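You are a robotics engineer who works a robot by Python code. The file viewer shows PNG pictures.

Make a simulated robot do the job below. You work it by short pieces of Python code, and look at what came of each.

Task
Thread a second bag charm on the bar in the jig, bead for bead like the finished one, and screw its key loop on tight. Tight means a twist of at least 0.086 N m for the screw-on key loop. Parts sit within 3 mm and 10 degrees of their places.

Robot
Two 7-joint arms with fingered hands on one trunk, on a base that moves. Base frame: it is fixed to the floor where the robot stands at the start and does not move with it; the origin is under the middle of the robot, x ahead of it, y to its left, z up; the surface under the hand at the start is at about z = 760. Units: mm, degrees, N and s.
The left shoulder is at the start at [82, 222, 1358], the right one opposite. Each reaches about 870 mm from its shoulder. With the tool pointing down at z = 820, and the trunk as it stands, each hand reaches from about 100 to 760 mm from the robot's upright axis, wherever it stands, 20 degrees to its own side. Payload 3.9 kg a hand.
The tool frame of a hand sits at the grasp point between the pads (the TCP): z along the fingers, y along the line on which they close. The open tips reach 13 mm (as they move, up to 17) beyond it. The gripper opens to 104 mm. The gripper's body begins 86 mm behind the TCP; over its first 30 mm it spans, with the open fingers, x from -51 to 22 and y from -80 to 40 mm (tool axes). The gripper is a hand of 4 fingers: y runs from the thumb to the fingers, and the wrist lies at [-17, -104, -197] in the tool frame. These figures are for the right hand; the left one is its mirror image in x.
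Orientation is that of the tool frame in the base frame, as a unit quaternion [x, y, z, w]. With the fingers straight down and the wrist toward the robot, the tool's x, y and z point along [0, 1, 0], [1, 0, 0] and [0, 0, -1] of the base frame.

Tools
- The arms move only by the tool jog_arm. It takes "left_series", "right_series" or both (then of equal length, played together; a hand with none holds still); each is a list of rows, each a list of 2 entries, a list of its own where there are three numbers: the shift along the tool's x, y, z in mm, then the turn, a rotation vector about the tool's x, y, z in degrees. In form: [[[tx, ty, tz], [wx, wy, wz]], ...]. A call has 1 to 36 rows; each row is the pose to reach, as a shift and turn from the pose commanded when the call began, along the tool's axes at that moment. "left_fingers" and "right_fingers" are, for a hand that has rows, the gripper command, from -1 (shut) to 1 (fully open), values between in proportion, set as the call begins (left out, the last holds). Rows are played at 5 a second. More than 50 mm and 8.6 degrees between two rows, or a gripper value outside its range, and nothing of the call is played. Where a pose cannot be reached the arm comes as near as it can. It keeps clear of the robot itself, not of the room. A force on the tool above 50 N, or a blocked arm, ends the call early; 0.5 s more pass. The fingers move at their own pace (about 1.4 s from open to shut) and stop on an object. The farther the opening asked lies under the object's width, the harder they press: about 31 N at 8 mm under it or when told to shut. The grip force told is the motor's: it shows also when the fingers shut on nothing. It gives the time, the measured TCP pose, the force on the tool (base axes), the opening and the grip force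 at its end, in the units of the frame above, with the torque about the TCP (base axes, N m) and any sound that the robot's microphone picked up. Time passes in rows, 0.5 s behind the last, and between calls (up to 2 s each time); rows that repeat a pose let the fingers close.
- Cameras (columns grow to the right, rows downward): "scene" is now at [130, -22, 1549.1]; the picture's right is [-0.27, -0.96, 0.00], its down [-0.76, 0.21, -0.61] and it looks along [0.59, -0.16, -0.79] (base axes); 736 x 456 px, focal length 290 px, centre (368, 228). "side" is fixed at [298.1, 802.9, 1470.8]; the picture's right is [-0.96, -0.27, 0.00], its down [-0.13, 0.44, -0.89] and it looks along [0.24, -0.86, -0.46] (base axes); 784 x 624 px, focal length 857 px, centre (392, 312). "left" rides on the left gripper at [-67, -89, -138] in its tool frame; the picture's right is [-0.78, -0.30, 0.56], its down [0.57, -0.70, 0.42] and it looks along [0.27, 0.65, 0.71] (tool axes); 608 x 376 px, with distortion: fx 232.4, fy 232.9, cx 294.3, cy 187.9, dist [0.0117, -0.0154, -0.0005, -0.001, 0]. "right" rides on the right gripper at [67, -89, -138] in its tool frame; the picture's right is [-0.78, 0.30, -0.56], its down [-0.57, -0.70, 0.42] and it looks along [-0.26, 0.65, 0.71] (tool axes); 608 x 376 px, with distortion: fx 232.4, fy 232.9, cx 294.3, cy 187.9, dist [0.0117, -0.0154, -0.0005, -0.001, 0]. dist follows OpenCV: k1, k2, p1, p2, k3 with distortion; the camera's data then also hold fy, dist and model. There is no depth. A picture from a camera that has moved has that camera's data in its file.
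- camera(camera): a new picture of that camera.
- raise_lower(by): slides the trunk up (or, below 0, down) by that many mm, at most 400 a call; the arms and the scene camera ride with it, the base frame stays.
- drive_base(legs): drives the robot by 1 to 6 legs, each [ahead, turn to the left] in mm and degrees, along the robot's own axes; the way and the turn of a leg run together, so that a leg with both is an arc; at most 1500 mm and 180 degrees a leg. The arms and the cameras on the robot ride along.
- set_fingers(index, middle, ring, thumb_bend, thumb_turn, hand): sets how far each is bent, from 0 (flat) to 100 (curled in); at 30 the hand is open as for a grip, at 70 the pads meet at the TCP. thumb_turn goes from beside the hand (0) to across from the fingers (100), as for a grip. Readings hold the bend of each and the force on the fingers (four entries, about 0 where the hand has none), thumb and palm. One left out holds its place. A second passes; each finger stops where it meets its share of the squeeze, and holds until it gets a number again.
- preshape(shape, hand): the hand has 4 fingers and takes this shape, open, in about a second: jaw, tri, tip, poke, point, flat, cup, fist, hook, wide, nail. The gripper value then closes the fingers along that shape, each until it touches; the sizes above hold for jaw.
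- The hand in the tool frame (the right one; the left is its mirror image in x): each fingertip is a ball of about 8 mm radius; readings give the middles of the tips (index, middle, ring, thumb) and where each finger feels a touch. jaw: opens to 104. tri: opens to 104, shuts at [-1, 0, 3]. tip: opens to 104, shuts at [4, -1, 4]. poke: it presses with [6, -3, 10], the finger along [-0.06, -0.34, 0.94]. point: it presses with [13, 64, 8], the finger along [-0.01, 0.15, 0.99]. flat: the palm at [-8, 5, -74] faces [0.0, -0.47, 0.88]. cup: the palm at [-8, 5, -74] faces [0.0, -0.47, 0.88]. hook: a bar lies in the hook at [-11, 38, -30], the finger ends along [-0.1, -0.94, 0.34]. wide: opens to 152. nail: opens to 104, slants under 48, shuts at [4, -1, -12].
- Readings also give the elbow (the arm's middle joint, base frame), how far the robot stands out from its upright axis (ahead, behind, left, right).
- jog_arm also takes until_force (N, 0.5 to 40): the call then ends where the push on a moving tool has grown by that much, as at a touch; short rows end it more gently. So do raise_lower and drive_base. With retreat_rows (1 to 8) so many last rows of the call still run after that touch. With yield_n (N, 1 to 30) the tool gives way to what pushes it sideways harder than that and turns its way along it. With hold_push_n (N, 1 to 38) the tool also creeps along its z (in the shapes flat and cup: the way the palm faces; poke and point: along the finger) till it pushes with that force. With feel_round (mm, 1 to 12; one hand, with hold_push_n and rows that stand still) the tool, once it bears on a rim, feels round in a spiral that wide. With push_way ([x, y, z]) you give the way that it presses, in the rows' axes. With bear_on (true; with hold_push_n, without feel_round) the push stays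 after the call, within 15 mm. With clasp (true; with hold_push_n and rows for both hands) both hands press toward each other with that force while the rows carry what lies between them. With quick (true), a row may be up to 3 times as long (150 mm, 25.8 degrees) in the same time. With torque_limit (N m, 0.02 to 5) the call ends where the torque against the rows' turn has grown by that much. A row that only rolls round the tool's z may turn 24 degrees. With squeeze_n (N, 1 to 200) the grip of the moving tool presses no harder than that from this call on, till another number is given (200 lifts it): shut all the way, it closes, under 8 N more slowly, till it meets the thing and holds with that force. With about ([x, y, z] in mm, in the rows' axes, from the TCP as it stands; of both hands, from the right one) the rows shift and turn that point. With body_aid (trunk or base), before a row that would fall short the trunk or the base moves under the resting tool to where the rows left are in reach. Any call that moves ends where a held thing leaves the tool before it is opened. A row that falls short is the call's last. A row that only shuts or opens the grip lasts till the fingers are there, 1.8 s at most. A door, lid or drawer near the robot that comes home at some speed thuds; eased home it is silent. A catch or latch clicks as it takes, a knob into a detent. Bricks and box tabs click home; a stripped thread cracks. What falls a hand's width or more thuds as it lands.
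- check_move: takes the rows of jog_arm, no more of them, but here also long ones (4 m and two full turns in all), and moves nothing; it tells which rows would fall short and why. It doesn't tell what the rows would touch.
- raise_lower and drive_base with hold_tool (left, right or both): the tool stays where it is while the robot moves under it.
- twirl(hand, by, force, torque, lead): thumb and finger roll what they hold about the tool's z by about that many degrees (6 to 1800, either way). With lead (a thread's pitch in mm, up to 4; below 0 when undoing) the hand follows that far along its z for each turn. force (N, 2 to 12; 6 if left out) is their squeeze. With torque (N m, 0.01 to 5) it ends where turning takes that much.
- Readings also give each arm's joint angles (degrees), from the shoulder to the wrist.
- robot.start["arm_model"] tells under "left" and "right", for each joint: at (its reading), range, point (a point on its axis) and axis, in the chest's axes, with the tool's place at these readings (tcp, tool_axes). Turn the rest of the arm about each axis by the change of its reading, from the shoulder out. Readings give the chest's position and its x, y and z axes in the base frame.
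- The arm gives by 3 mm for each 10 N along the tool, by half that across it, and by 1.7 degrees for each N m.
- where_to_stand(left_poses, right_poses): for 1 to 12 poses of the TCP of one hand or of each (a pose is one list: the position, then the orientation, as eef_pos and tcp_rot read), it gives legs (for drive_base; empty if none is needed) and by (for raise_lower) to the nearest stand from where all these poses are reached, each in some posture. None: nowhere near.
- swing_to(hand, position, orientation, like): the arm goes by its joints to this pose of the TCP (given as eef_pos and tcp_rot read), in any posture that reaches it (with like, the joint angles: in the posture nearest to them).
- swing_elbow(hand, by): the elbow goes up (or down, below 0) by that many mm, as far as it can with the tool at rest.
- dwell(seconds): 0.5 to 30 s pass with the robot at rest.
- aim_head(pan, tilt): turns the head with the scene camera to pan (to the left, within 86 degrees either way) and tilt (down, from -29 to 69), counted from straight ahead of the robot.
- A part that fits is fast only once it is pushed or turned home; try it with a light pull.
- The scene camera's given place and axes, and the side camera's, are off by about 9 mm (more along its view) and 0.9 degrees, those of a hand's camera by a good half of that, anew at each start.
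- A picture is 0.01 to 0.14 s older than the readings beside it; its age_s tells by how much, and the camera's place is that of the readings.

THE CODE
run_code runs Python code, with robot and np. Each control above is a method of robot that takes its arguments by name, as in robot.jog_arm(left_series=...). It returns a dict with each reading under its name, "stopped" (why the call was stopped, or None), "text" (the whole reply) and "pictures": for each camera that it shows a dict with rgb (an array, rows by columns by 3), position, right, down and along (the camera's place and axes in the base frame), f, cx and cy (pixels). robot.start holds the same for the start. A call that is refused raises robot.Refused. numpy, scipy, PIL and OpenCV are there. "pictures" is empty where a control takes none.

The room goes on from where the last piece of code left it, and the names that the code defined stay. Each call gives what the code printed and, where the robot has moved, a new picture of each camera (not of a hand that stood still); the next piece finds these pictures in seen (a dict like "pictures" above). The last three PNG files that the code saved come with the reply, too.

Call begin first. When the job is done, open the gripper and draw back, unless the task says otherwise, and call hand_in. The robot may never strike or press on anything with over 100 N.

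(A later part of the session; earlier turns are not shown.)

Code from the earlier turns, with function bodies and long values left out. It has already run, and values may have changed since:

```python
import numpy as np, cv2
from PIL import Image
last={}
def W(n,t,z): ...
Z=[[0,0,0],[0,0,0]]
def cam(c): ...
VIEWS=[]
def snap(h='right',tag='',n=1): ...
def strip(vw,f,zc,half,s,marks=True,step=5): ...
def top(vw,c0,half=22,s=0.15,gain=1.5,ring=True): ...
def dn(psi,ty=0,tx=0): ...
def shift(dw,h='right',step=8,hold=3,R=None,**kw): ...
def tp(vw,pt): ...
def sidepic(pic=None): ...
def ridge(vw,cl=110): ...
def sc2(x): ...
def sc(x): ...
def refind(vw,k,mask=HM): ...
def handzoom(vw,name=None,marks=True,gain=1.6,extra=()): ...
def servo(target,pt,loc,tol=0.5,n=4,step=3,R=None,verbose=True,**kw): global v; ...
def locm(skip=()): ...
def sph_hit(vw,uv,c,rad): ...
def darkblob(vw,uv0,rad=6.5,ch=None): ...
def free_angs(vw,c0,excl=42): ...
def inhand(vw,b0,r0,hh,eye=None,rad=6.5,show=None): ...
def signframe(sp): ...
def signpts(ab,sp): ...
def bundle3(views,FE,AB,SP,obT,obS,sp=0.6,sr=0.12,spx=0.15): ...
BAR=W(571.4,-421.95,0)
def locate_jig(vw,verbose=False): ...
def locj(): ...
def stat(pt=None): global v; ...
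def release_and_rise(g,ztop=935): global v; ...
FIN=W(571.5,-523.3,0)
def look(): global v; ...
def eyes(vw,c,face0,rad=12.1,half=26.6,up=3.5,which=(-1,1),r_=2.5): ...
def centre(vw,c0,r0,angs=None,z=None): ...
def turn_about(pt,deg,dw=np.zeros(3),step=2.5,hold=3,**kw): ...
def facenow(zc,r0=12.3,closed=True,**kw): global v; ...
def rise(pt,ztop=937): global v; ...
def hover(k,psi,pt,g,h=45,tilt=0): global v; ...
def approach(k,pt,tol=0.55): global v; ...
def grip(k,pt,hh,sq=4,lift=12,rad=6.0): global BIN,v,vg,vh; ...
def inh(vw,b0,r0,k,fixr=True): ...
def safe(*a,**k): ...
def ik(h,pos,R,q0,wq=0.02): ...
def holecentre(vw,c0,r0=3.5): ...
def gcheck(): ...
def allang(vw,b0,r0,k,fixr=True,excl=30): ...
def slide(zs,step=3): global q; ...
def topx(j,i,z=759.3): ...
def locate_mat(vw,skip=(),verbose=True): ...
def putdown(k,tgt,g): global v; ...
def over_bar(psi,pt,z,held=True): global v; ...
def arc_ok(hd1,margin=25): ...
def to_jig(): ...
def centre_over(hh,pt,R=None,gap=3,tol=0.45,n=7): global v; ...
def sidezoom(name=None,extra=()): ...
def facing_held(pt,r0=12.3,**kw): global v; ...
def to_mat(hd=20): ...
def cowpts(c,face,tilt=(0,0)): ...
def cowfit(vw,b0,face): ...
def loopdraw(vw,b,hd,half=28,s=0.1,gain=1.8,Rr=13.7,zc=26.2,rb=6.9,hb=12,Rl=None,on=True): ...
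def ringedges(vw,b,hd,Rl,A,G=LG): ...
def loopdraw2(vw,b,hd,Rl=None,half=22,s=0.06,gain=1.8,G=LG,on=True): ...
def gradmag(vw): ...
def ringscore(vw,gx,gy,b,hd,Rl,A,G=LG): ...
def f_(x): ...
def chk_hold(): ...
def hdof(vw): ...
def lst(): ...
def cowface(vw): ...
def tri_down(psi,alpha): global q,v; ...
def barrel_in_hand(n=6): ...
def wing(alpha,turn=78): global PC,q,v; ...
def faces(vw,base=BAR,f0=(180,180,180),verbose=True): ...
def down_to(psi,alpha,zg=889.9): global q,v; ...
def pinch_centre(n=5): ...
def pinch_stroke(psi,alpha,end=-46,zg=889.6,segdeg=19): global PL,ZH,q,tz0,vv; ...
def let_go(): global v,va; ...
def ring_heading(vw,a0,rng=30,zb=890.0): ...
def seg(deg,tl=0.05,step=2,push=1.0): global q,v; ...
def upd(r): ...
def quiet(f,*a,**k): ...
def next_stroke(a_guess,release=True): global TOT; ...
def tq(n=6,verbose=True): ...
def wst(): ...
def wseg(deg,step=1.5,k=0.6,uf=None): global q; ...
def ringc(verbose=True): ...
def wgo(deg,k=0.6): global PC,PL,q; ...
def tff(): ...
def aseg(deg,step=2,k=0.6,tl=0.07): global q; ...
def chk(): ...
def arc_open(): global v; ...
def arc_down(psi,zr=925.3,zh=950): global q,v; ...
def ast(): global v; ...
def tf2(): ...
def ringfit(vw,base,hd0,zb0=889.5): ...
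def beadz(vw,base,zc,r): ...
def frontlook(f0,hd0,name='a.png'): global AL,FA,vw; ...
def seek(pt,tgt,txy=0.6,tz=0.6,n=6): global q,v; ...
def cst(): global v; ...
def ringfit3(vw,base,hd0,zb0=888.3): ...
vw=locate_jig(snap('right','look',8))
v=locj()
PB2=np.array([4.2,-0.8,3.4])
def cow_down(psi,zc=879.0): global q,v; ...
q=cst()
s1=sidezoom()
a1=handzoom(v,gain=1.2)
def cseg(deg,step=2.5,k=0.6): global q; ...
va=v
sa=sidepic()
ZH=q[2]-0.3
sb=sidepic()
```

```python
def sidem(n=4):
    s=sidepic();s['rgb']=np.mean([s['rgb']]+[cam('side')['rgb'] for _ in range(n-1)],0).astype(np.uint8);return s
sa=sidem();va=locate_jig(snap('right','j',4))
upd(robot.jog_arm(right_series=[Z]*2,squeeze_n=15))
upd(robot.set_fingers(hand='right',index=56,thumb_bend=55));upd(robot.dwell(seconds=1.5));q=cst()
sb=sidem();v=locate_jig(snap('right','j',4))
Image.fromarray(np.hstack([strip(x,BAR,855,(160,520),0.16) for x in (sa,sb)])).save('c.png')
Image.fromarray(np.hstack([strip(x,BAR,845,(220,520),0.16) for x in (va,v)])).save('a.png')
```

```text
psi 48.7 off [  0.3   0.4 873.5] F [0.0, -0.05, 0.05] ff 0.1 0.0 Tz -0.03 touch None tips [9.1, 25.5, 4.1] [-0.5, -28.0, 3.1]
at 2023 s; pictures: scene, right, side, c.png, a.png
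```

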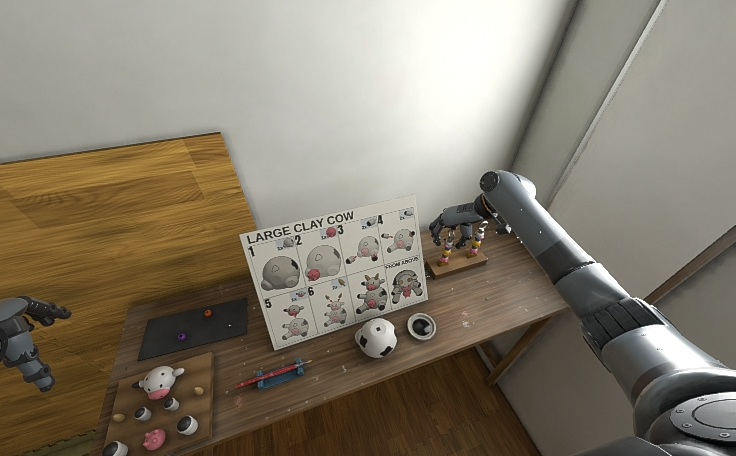

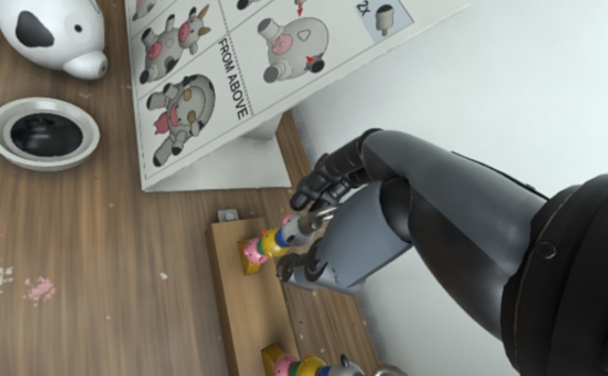

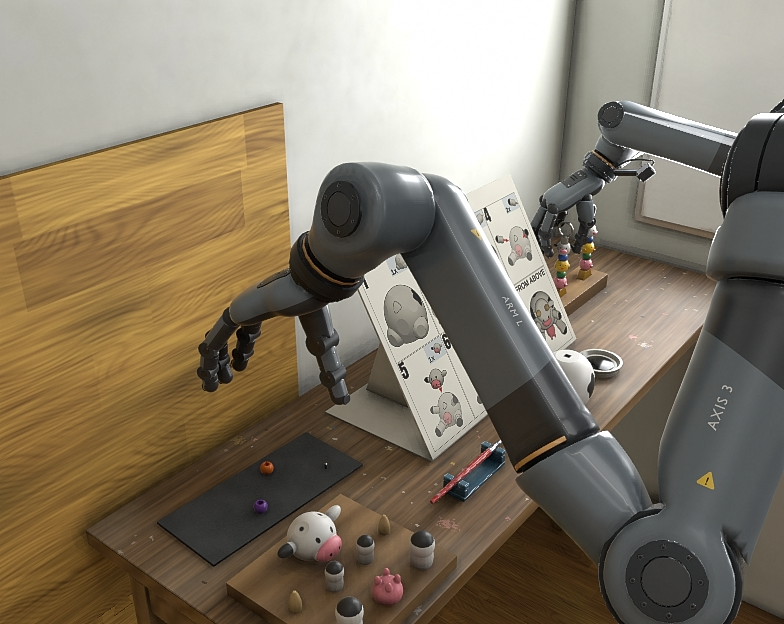

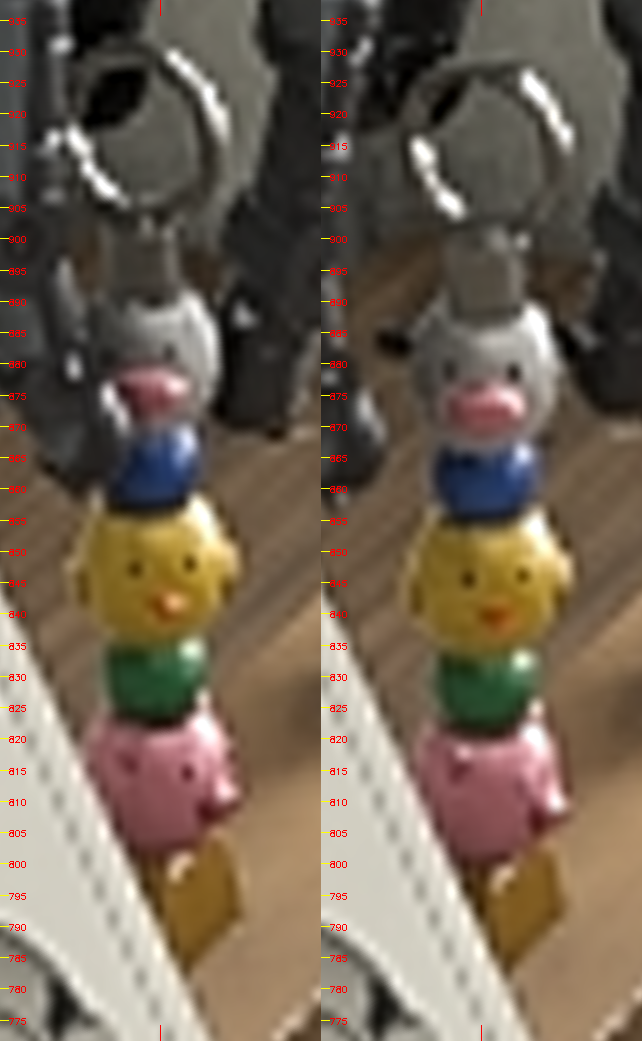

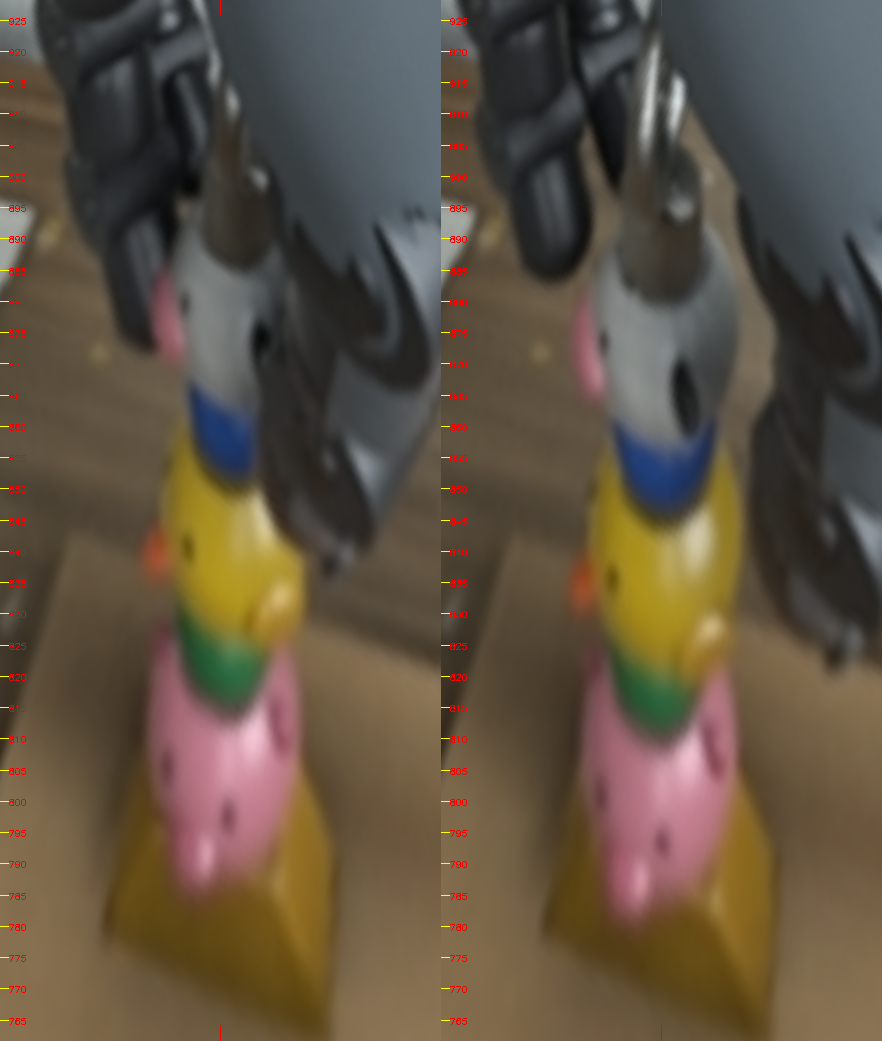

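```python
def cow_close(z=874.0):
    global q,ZH
    seek(PB2,BAR+[0,0,z],txy=0.7,tz=0.7)
    upd(robot.jog_arm(right_series=[Z]*2,squeeze_n=4))
    upd(robot.set_fingers(hand='right',index=66,thumb_bend=64));upd(robot.dwell(seconds=3));q=cst();ZH=q[2]
def cow_open():
    global q
    upd(robot.jog_arm(right_series=[Z]*2,squeeze_n=15))
    upd(robot.set_fingers(hand='right',index=55,thumb_bend=54));upd(robot.dwell(seconds=1.0));q=cst()
    t=last['right_fingertips'];assert t[0][1]>24 and t[3][1]<-25
cow_close(873.5);ss=[sidem(3)]
for d in (15,15):
    r=cseg(d);ss.append(sidem(3))
    if r['stopped'] or np.linalg.norm(last['right_mean force'])>2.5: break
cow_open();ss.append(sidem(3))
Image.fromarray(np.hstack([strip(x,BAR,855,(160,520),0.16) for x in ss])).save('c.png');handzoom(v,'a.png',gain=1.3);
```

```text
psi 48.7 off [  0.3   0.5 873.6] F [-0.27, 0.12, 0.2] ff 0.1 0.0 Tz 0.01 touch None tips [7.9, 17.3, 3.8] [-0.6, -17.1, 4.0]  
psi 63.6 off [ -0.3   0.2 873.7] F [-0.15, -0.2, -0.85] ff 0.0 0.1 Tz -0.05 touch None tips [7.6, 14.2, 4.5] [-0.4, -18.1, 3.8]  
psi 78.5 off [ -0.4   0.  873.5] F [-0.27, 0.12, -0.21] ff 0.1 0.2 Tz 0.02 touch None tips [7.6, 14.2, 4.5] [-0.4, -20.1, 3.3]  
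psi 78.4 off [ -0.5  -0.  873.5] F [0.13, 0.42, 0.14] ff 0.1 0.1 Tz -0.01 touch None tips [9.0, 27.6, 5.2] [-1.9, -28.8, 3.1]
at 2035 s; pictures: scene, right, side, c.png, a.png
```

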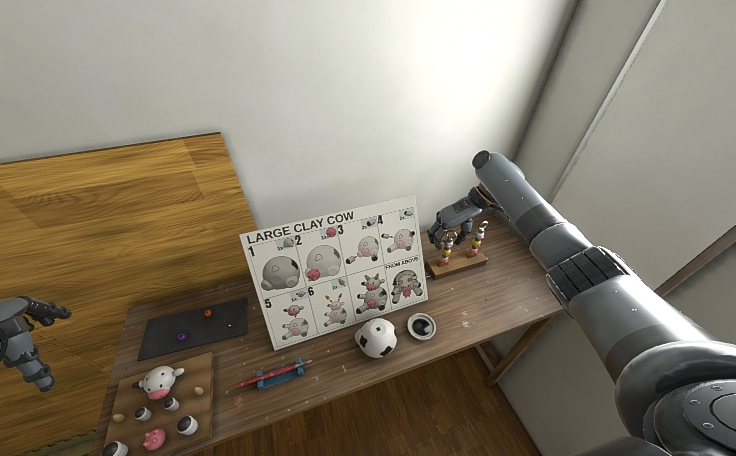

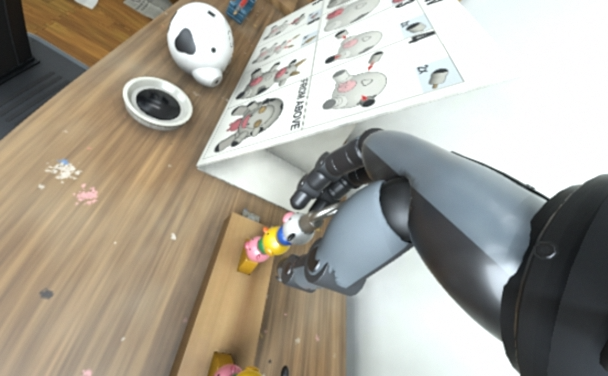

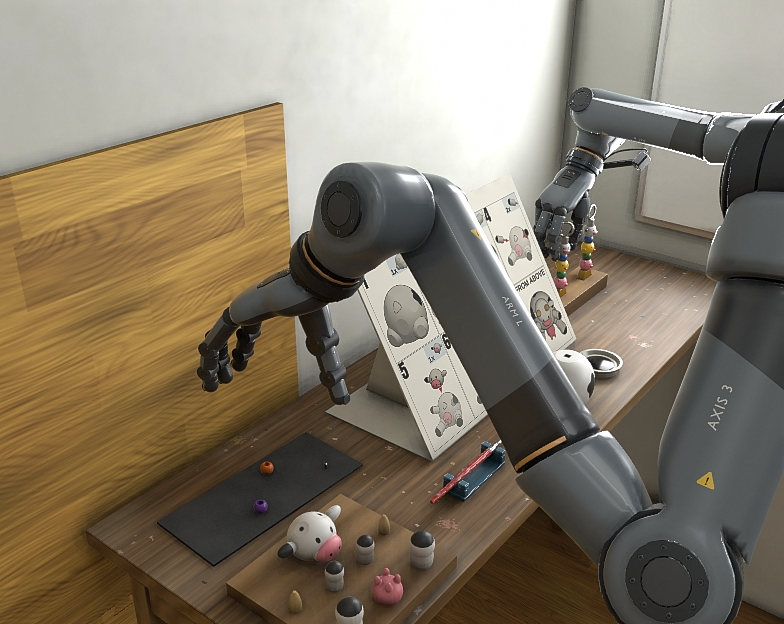

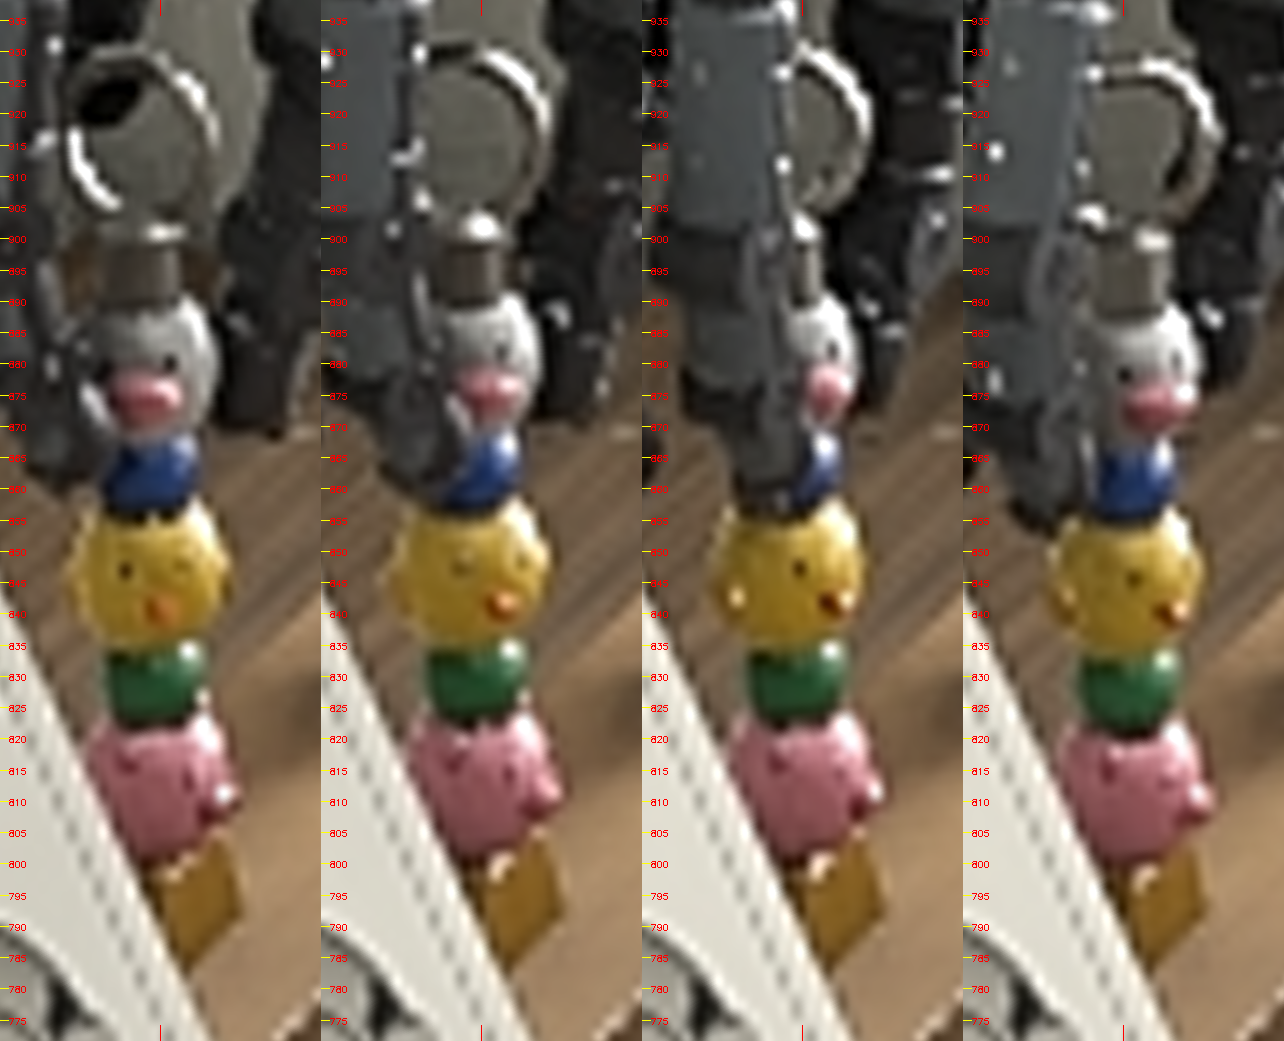

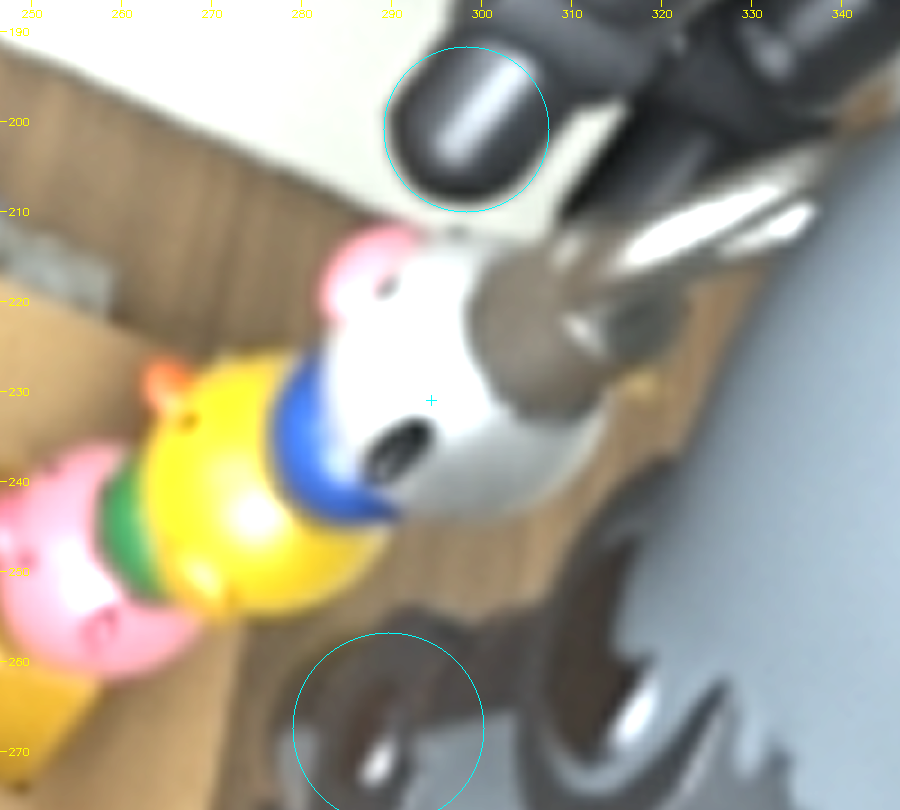

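```python
ZH=874.0
for d in (-28,-28,-27):
    r=cseg(d,step=4,k=0.8)
    assert not r['stopped'] and np.linalg.norm(last['right_mean force'])<1.5
vv=locate_jig(snap('right','j',6));v=vv
print(faces(vv,BAR,(170,150,138)),ringfit3(vv,BAR,25))
handzoom(v,'a.png',gain=1.2);
```

```text
psi 50.9 off [  0.2   0.2 874.1] F [-0.02, -0.07, -0.09] ff 0.1 0.0 Tz 0.0 touch None tips [9.0, 27.6, 5.2] [-1.9, -28.8, 3.1]  
psi 22.6 off [  0.5   0.2 874.7] F [-0.18, -0.2, 0.3] ff 0.0 0.0 Tz -0.04 touch None tips [9.0, 27.6, 5.2] [-1.9, -28.8, 3.1]  
psi -4.1 off [ -0.3  -1.4 873.6] F [-0.32, -0.14, -0.16] ff 0.0 0.0 Tz 0.03 touch None tips [9.0, 27.6, 5.2] [-1.9, -28.8, 3.1]  
pig az 141 side off 0.5 [(176.7, 0.5), (185.0, -1.5)]
chick az 141 side off -0.02 [(154.0, 3.7), (150.3, 3.4)]
cow az 141 side off -0.06 [(145.3, 3.2), (143.1, 2.6)]
[180.85, 152.15, 144.2] [ -1.25 886.41  18.78   1.78]
at 2042 s; pictures: scene, right, side, a.png
```

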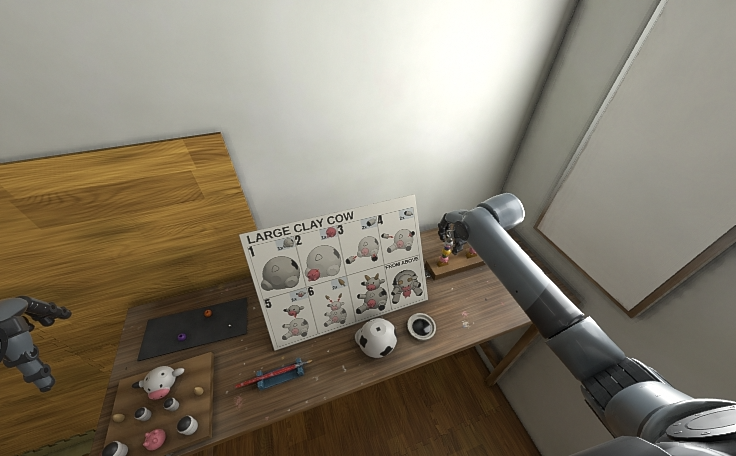

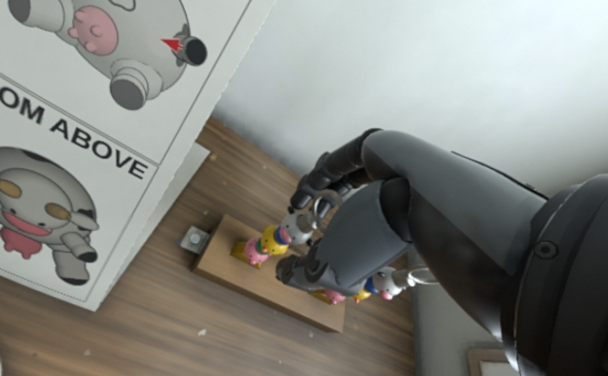

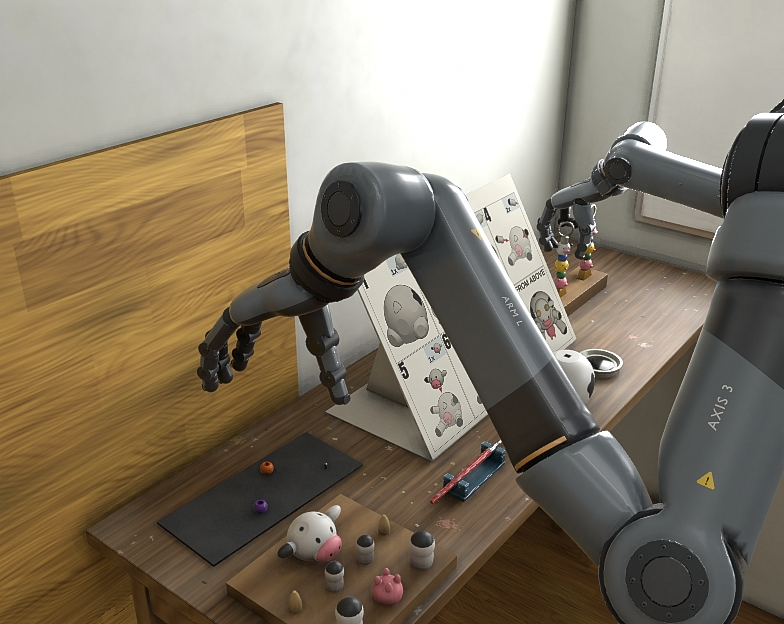

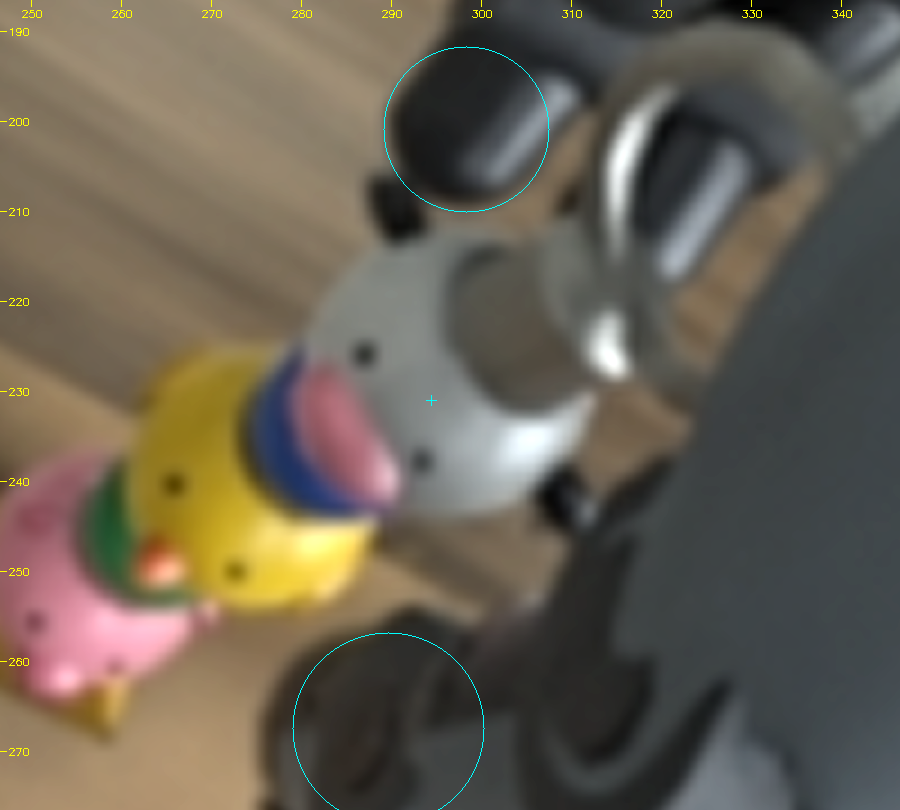

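```python
cow_close(873.5);ss=[sidem(3)]
for d in (16,16,16,16):
    r=cseg(d);ss.append(sidem(3))
    if r['stopped'] or np.linalg.norm(last['right_mean force'])>2.5: break
cow_open();ss.append(sidem(3))
Image.fromarray(np.hstack([strip(x,BAR,855,(140,520),0.16) for x in ss])).save('c.png')
v=locate_jig(snap('right','j',6));print(faces(v,BAR,(180,200,208)));handzoom(v,'a.png',gain=1.3);
```

```text
err [-0.39  0.12 -0.16] [0.0, 0.1, 0.0, 0.0, 0.1, 0.0]
psi -4.0 off [ -0.4   0.2 873.4] F [0.0, 0.27, 0.13] ff 0.0 0.0 Tz 0.03 touch None tips [7.2, 19.6, 4.4] [-0.3, -17.3, 2.6]  
psi 11.9 off [  0.5   0.2 873.4] F [0.26, 0.43, 0.7] ff 0.1 0.1 Tz -0.03 touch None tips [8.0, 15.2, 4.8] [-1.1, -18.4, 3.2]  
psi 27.8 off [  0.   -0.1 872.9] F [-0.38, 0.54, -0.76] ff 0.0 0.0 Tz 0.0 touch None tips [8.0, 14.4, 4.3] [-0.3, -17.2, 3.6]  
psi 43.7 off [ -0.3   0.1 873.8] F [-0.39, 0.29, -0.14] ff 0.0 0.1 Tz -0.02 touch None tips [7.6, 13.9, 4.1] [-0.3, -17.2, 3.6]  
psi 59.5 off [  0.1   1.5 872.8] F [-0.47, 0.4, -0.44] ff 0.0 0.0 Tz 0.02 touch None tips [8.4, 13.6, 5.4] [0.6, -18.2, 2.7]  
psi 59.5 off [  0.3   1.5 872.9] F [0.01, 0.45, -0.03] ff 0.1 0.0 Tz 0.01 touch None tips [10.0, 26.7, 4.5] [-2.7, -28.5, 3.2]  
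pig az 203 side off -0.61 [(166.4, -2.6), (183.1, 3.0)]
chick az 203 side off -0.45 [(179.3, -4.4), (223.5, -2.8)]
cow az 203 side off -0.88 [(218.1, 3.2), (229.0, 2.0)]
[174.75, 201.4, 223.55]
at 2063 s; pictures: scene, right, side, c.png, a.png
```

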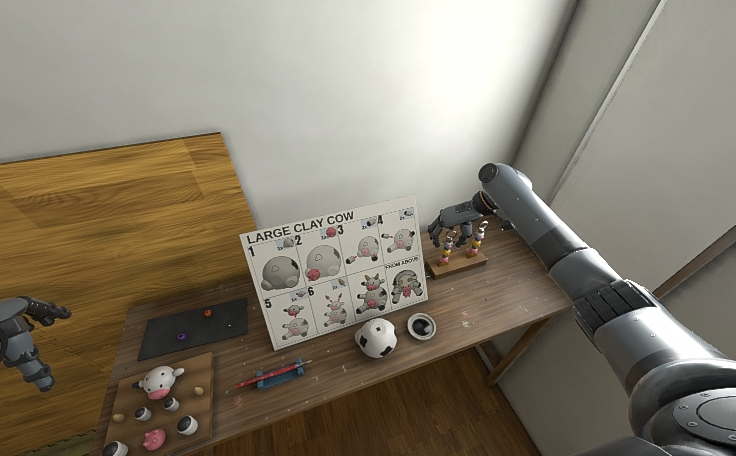

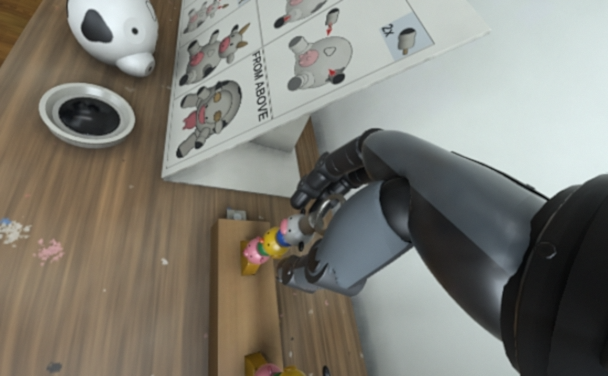

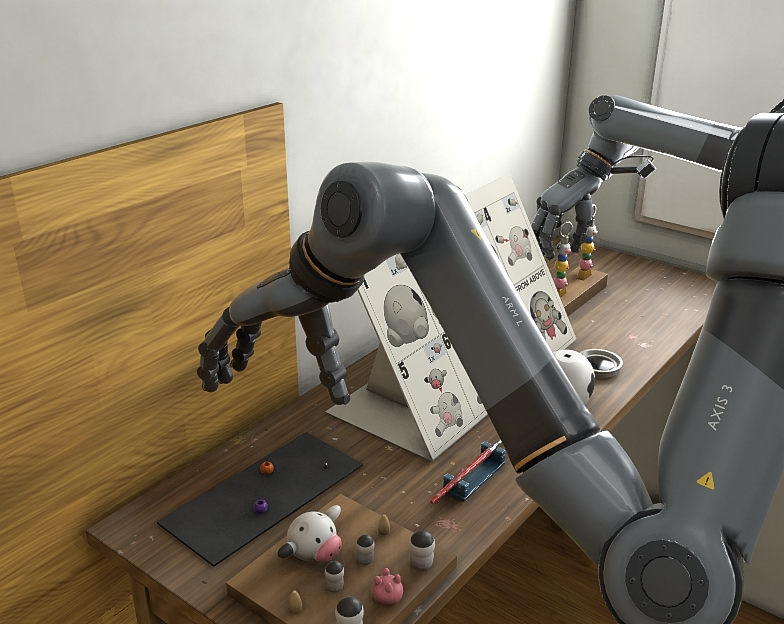

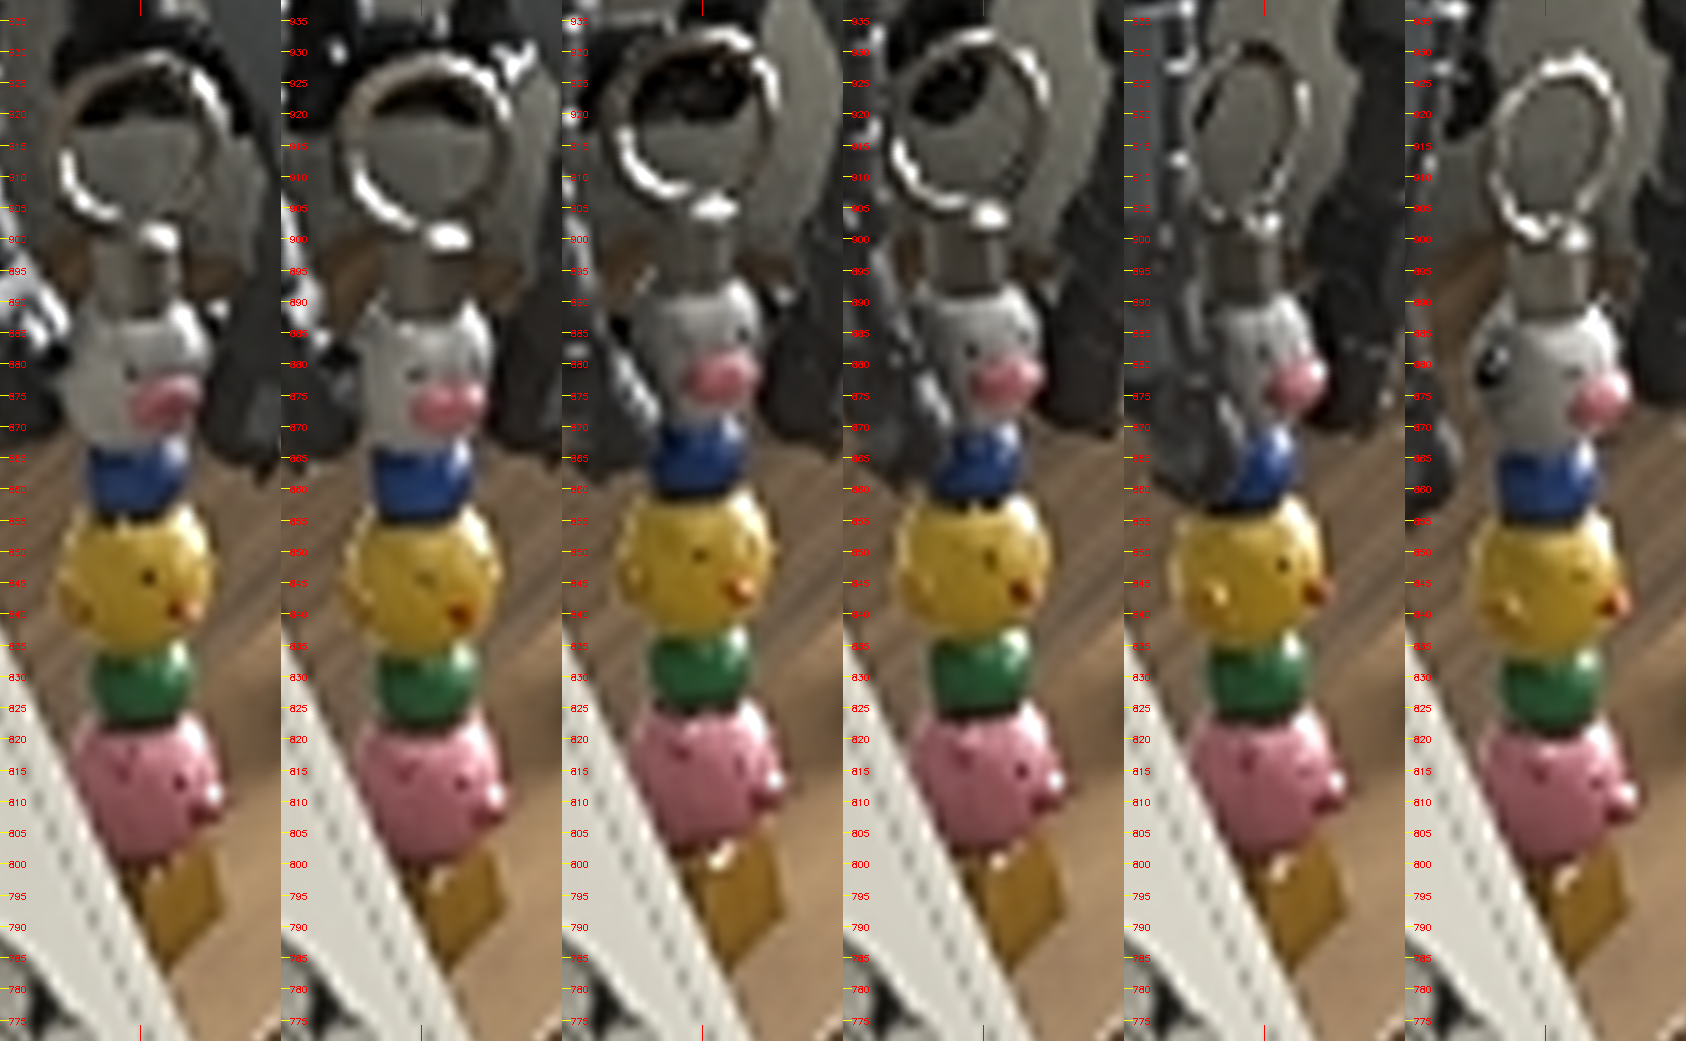

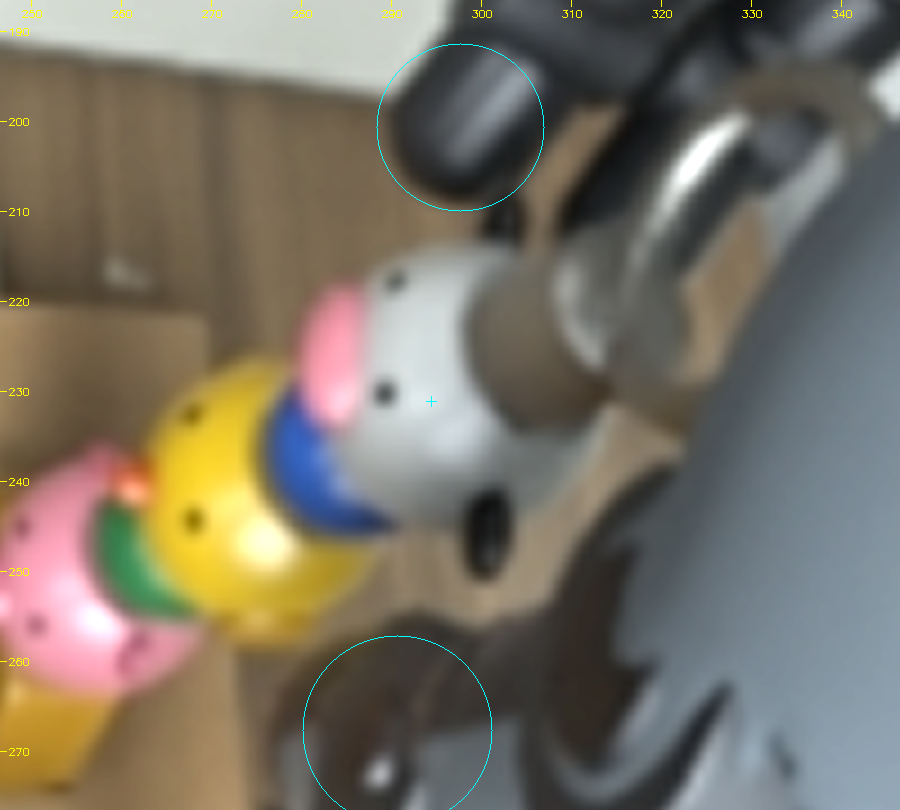

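```python
print(faces(v,BAR,(178,180,174)))
ZH=873.5
r=cseg(-22,step=4,k=0.8)
cow_close(873.5);upd(robot.dwell(seconds=2));q=cst();ss=[sidem(3)]
for d in (16,16):
    r=cseg(d);ss.append(sidem(3))
    if r['stopped'] or np.linalg.norm(last['right_mean force'])>2.5: break
cow_open();ss.append(sidem(3))
Image.fromarray(np.hstack([strip(x,BAR,855,(140,520),0.16) for x in ss])).save('c.png')
v=locate_jig(snap('right','j',6));print(faces(v,BAR,(180,203,205)));handzoom(v,'a.png',gain=1.3);
```

```text
pig az 203 side off -0.61 [(161.2, -1.9), (183.1, 3.0)]
chick az 203 side off -0.45 [(160.0, -2.0), (172.9, 3.9)]
cow az 203 side off -0.88 [(164.2, 3.1), (167.9, 3.2)]
[172.14999999999998, 166.45, 166.05]
psi 37.9 off [  1.3  -0.1 874.4] F [0.13, 0.1, 0.01] ff 0.0 0.0 Tz 0.02 touch None tips [10.0, 26.7, 4.5] [-2.7, -28.5, 3.2]  
  err [-0.92 -0.19  0.84] [0.0, 0.0, 0.1, 0.1, 0.0, 0.0]
  err [-0.8  -0.51 -0.63] [0.1, 0.1, 0.0, 0.0, 0.0, 0.1]
  err [-0.07 -0.29 -0.71] [0.1, 0.0, 0.1, 0.0, 0.0, 0.1]
  err [0.47 0.62 0.08] [0.0, 0.1, 0.0, 0.0, 0.0, 0.1]
  err [-0.69  0.08 -0.09] [0.0, 0.0, 0.0, 0.1, 0.1, 0.0]
psi 38.0 off [ -0.7   0.1 873.6] F [-0.11, -0.16, 0.12] ff 0.1 0.1 Tz -0.03 touch None tips [8.0, 17.8, 4.2] [0.0, -17.6, 2.3]  
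psi 38.0 off [ -0.7   0.2 873.8] F [-0.21, 0.27, 0.95] ff 0.2 0.1 Tz 0.0 touch None tips [7.4, 14.6, 4.6] [0.2, -17.5, 3.2]  
psi 53.5 off [ -0.6  -0.2 872.8] F [-0.85, 0.16, 0.01] ff 0.0 0.1 Tz 0.01 touch None tips [7.8, 14.4, 4.9] [-0.7, -16.6, 2.8]  
psi 69.7 off [  0.6   0.  872.8] F [-0.79, 0.23, -0.49] ff 0.0 0.1 Tz -0.03 touch None tips [7.8, 14.4, 4.9] [-0.5, -18.8, 2.2]  
psi 69.7 off [  0.7  -0.  873. ] F [0.03, 0.23, 0.0] ff 0.0 0.0 Tz -0.01 touch None tips [9.1, 26.6, 5.1] [-2.3, -29.0, 3.2]  
pig az 214 side off -0.41 [(162.6, -0.6), (186.8, 4.1)]
chick az 214 side off -0.42 [(181.0, -3.4), (217.7, -5.7)]
cow az 214 side off -0.49 [(184.9, 2.2), (221.6, 0.7)]
[174.7, 199.35, 203.25]
at 2088 s; pictures: scene, right, side, c.png, a.png
```

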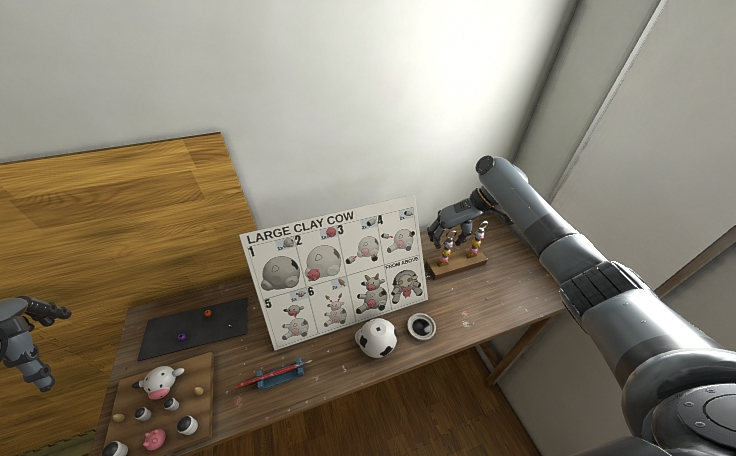

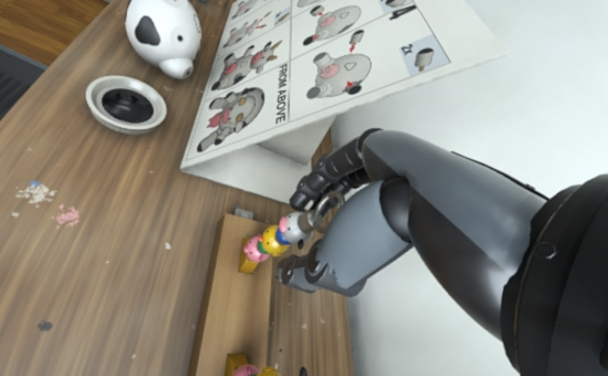

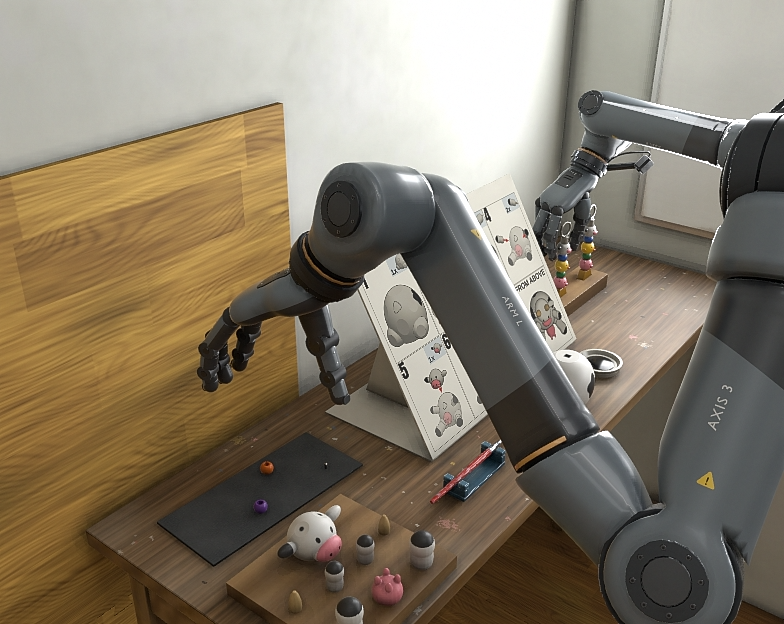

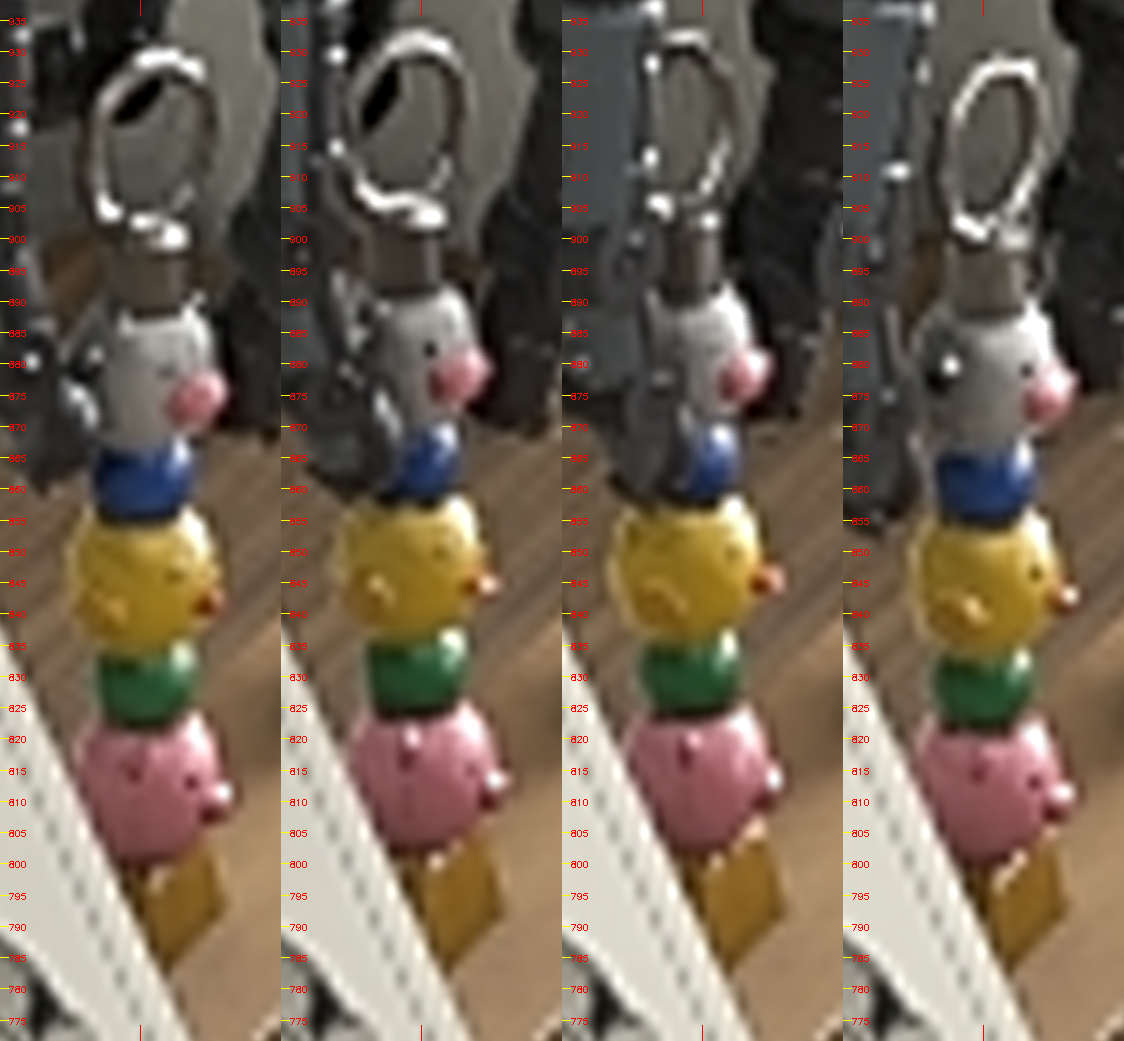

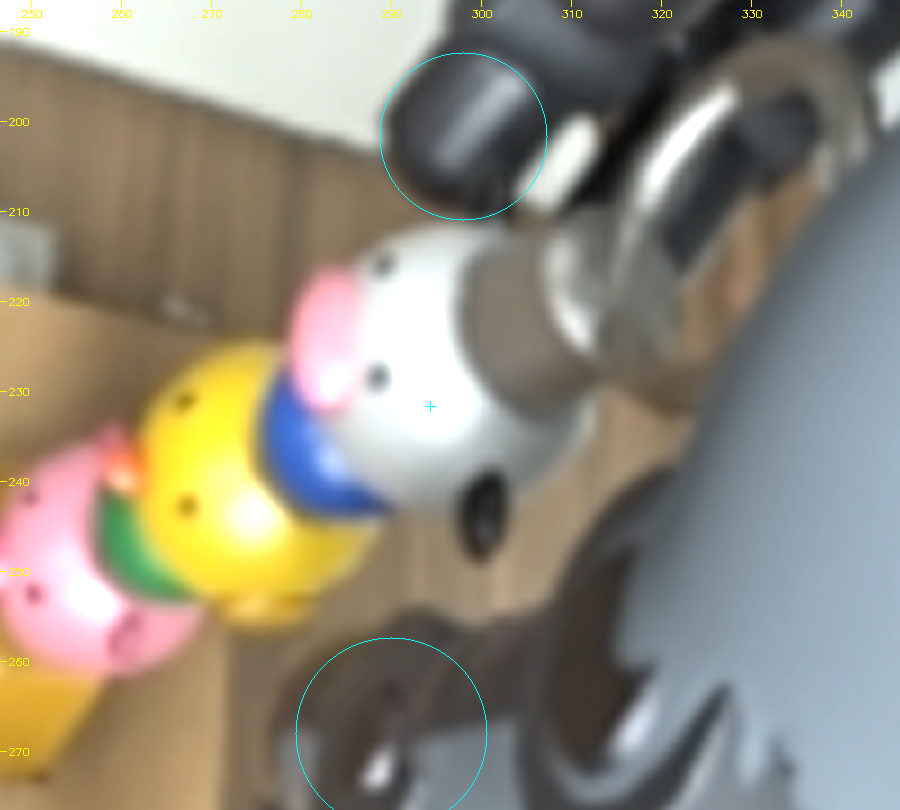

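```python
r=shift(BAR+[0,0,905]-tp(v,PB2),step=4,until_force=2);v=locj();assert not r['stopped']
rise(PB2,965)
R=dn(15);safe(BAR+[0,0,972]-R.apply(PB2),R,step=8,astep=5,margin=8)
r=upd(robot.preshape(shape='tri',hand='right'))
r=upd(robot.jog_arm(right_series=[Z]*8,right_fingers=-0.6,squeeze_n=15))
print(last['right_fingertips'])
def frontlook(f0,hd0,name='a.png'):
    global vw,FA,AL
    safe(W(460,-480,965),dn(-25));safe(W(455,-520,885),dn(-30),hold=3)
    vw=locate_jig(snap('right','look',8));FA=faces(vw,BAR,f0);rf=ringfit(vw,BAR,hd0,888.5);AL=rf[2]
    print('faces',np.round(FA,1),'ring',np.round(rf,2),[beadz(vw,BAR,zc,12.2) for zc in (812.2,846,879.5)],'elbow',last['right_elbow'])
    Image.fromarray(np.hstack([strip(vw,BAR,858,(200,580),0.14),strip(vw,FIN,858,(200,580),0.14)])).save(name)
frontlook((183,182,177),80)
```

```text
risen [ -0.49   0.42 964.38]
[[8.2, 17.6, 4.3], [-11.1, 17.6, 4.2], [-29.7, -6.8, -54.2], [-0.6, -18.0, 2.9]]
!! goto right err [-2.77 -1.52  0.4 ] 0.35 None
pig az 177 side off -0.09 [(188.4, 4.1), (187.8, 4.1)]
chick az 177 side off 0.61 [(183.8, 3.6), (181.0, 4.3)]
cow az 177 side off -0.16 [(177.7, 3.2), (176.7, 3.2)]
faces [188.1 182.4 177.2] ring [  0.15 888.24  78.85] [(-0.12, 812.99), (0.05, 845.52), (-0.16, 878.69)] elbow [-143.2, -390.3, 1046.0]
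at 2104 s; pictures: scene, right, side, a.png
```

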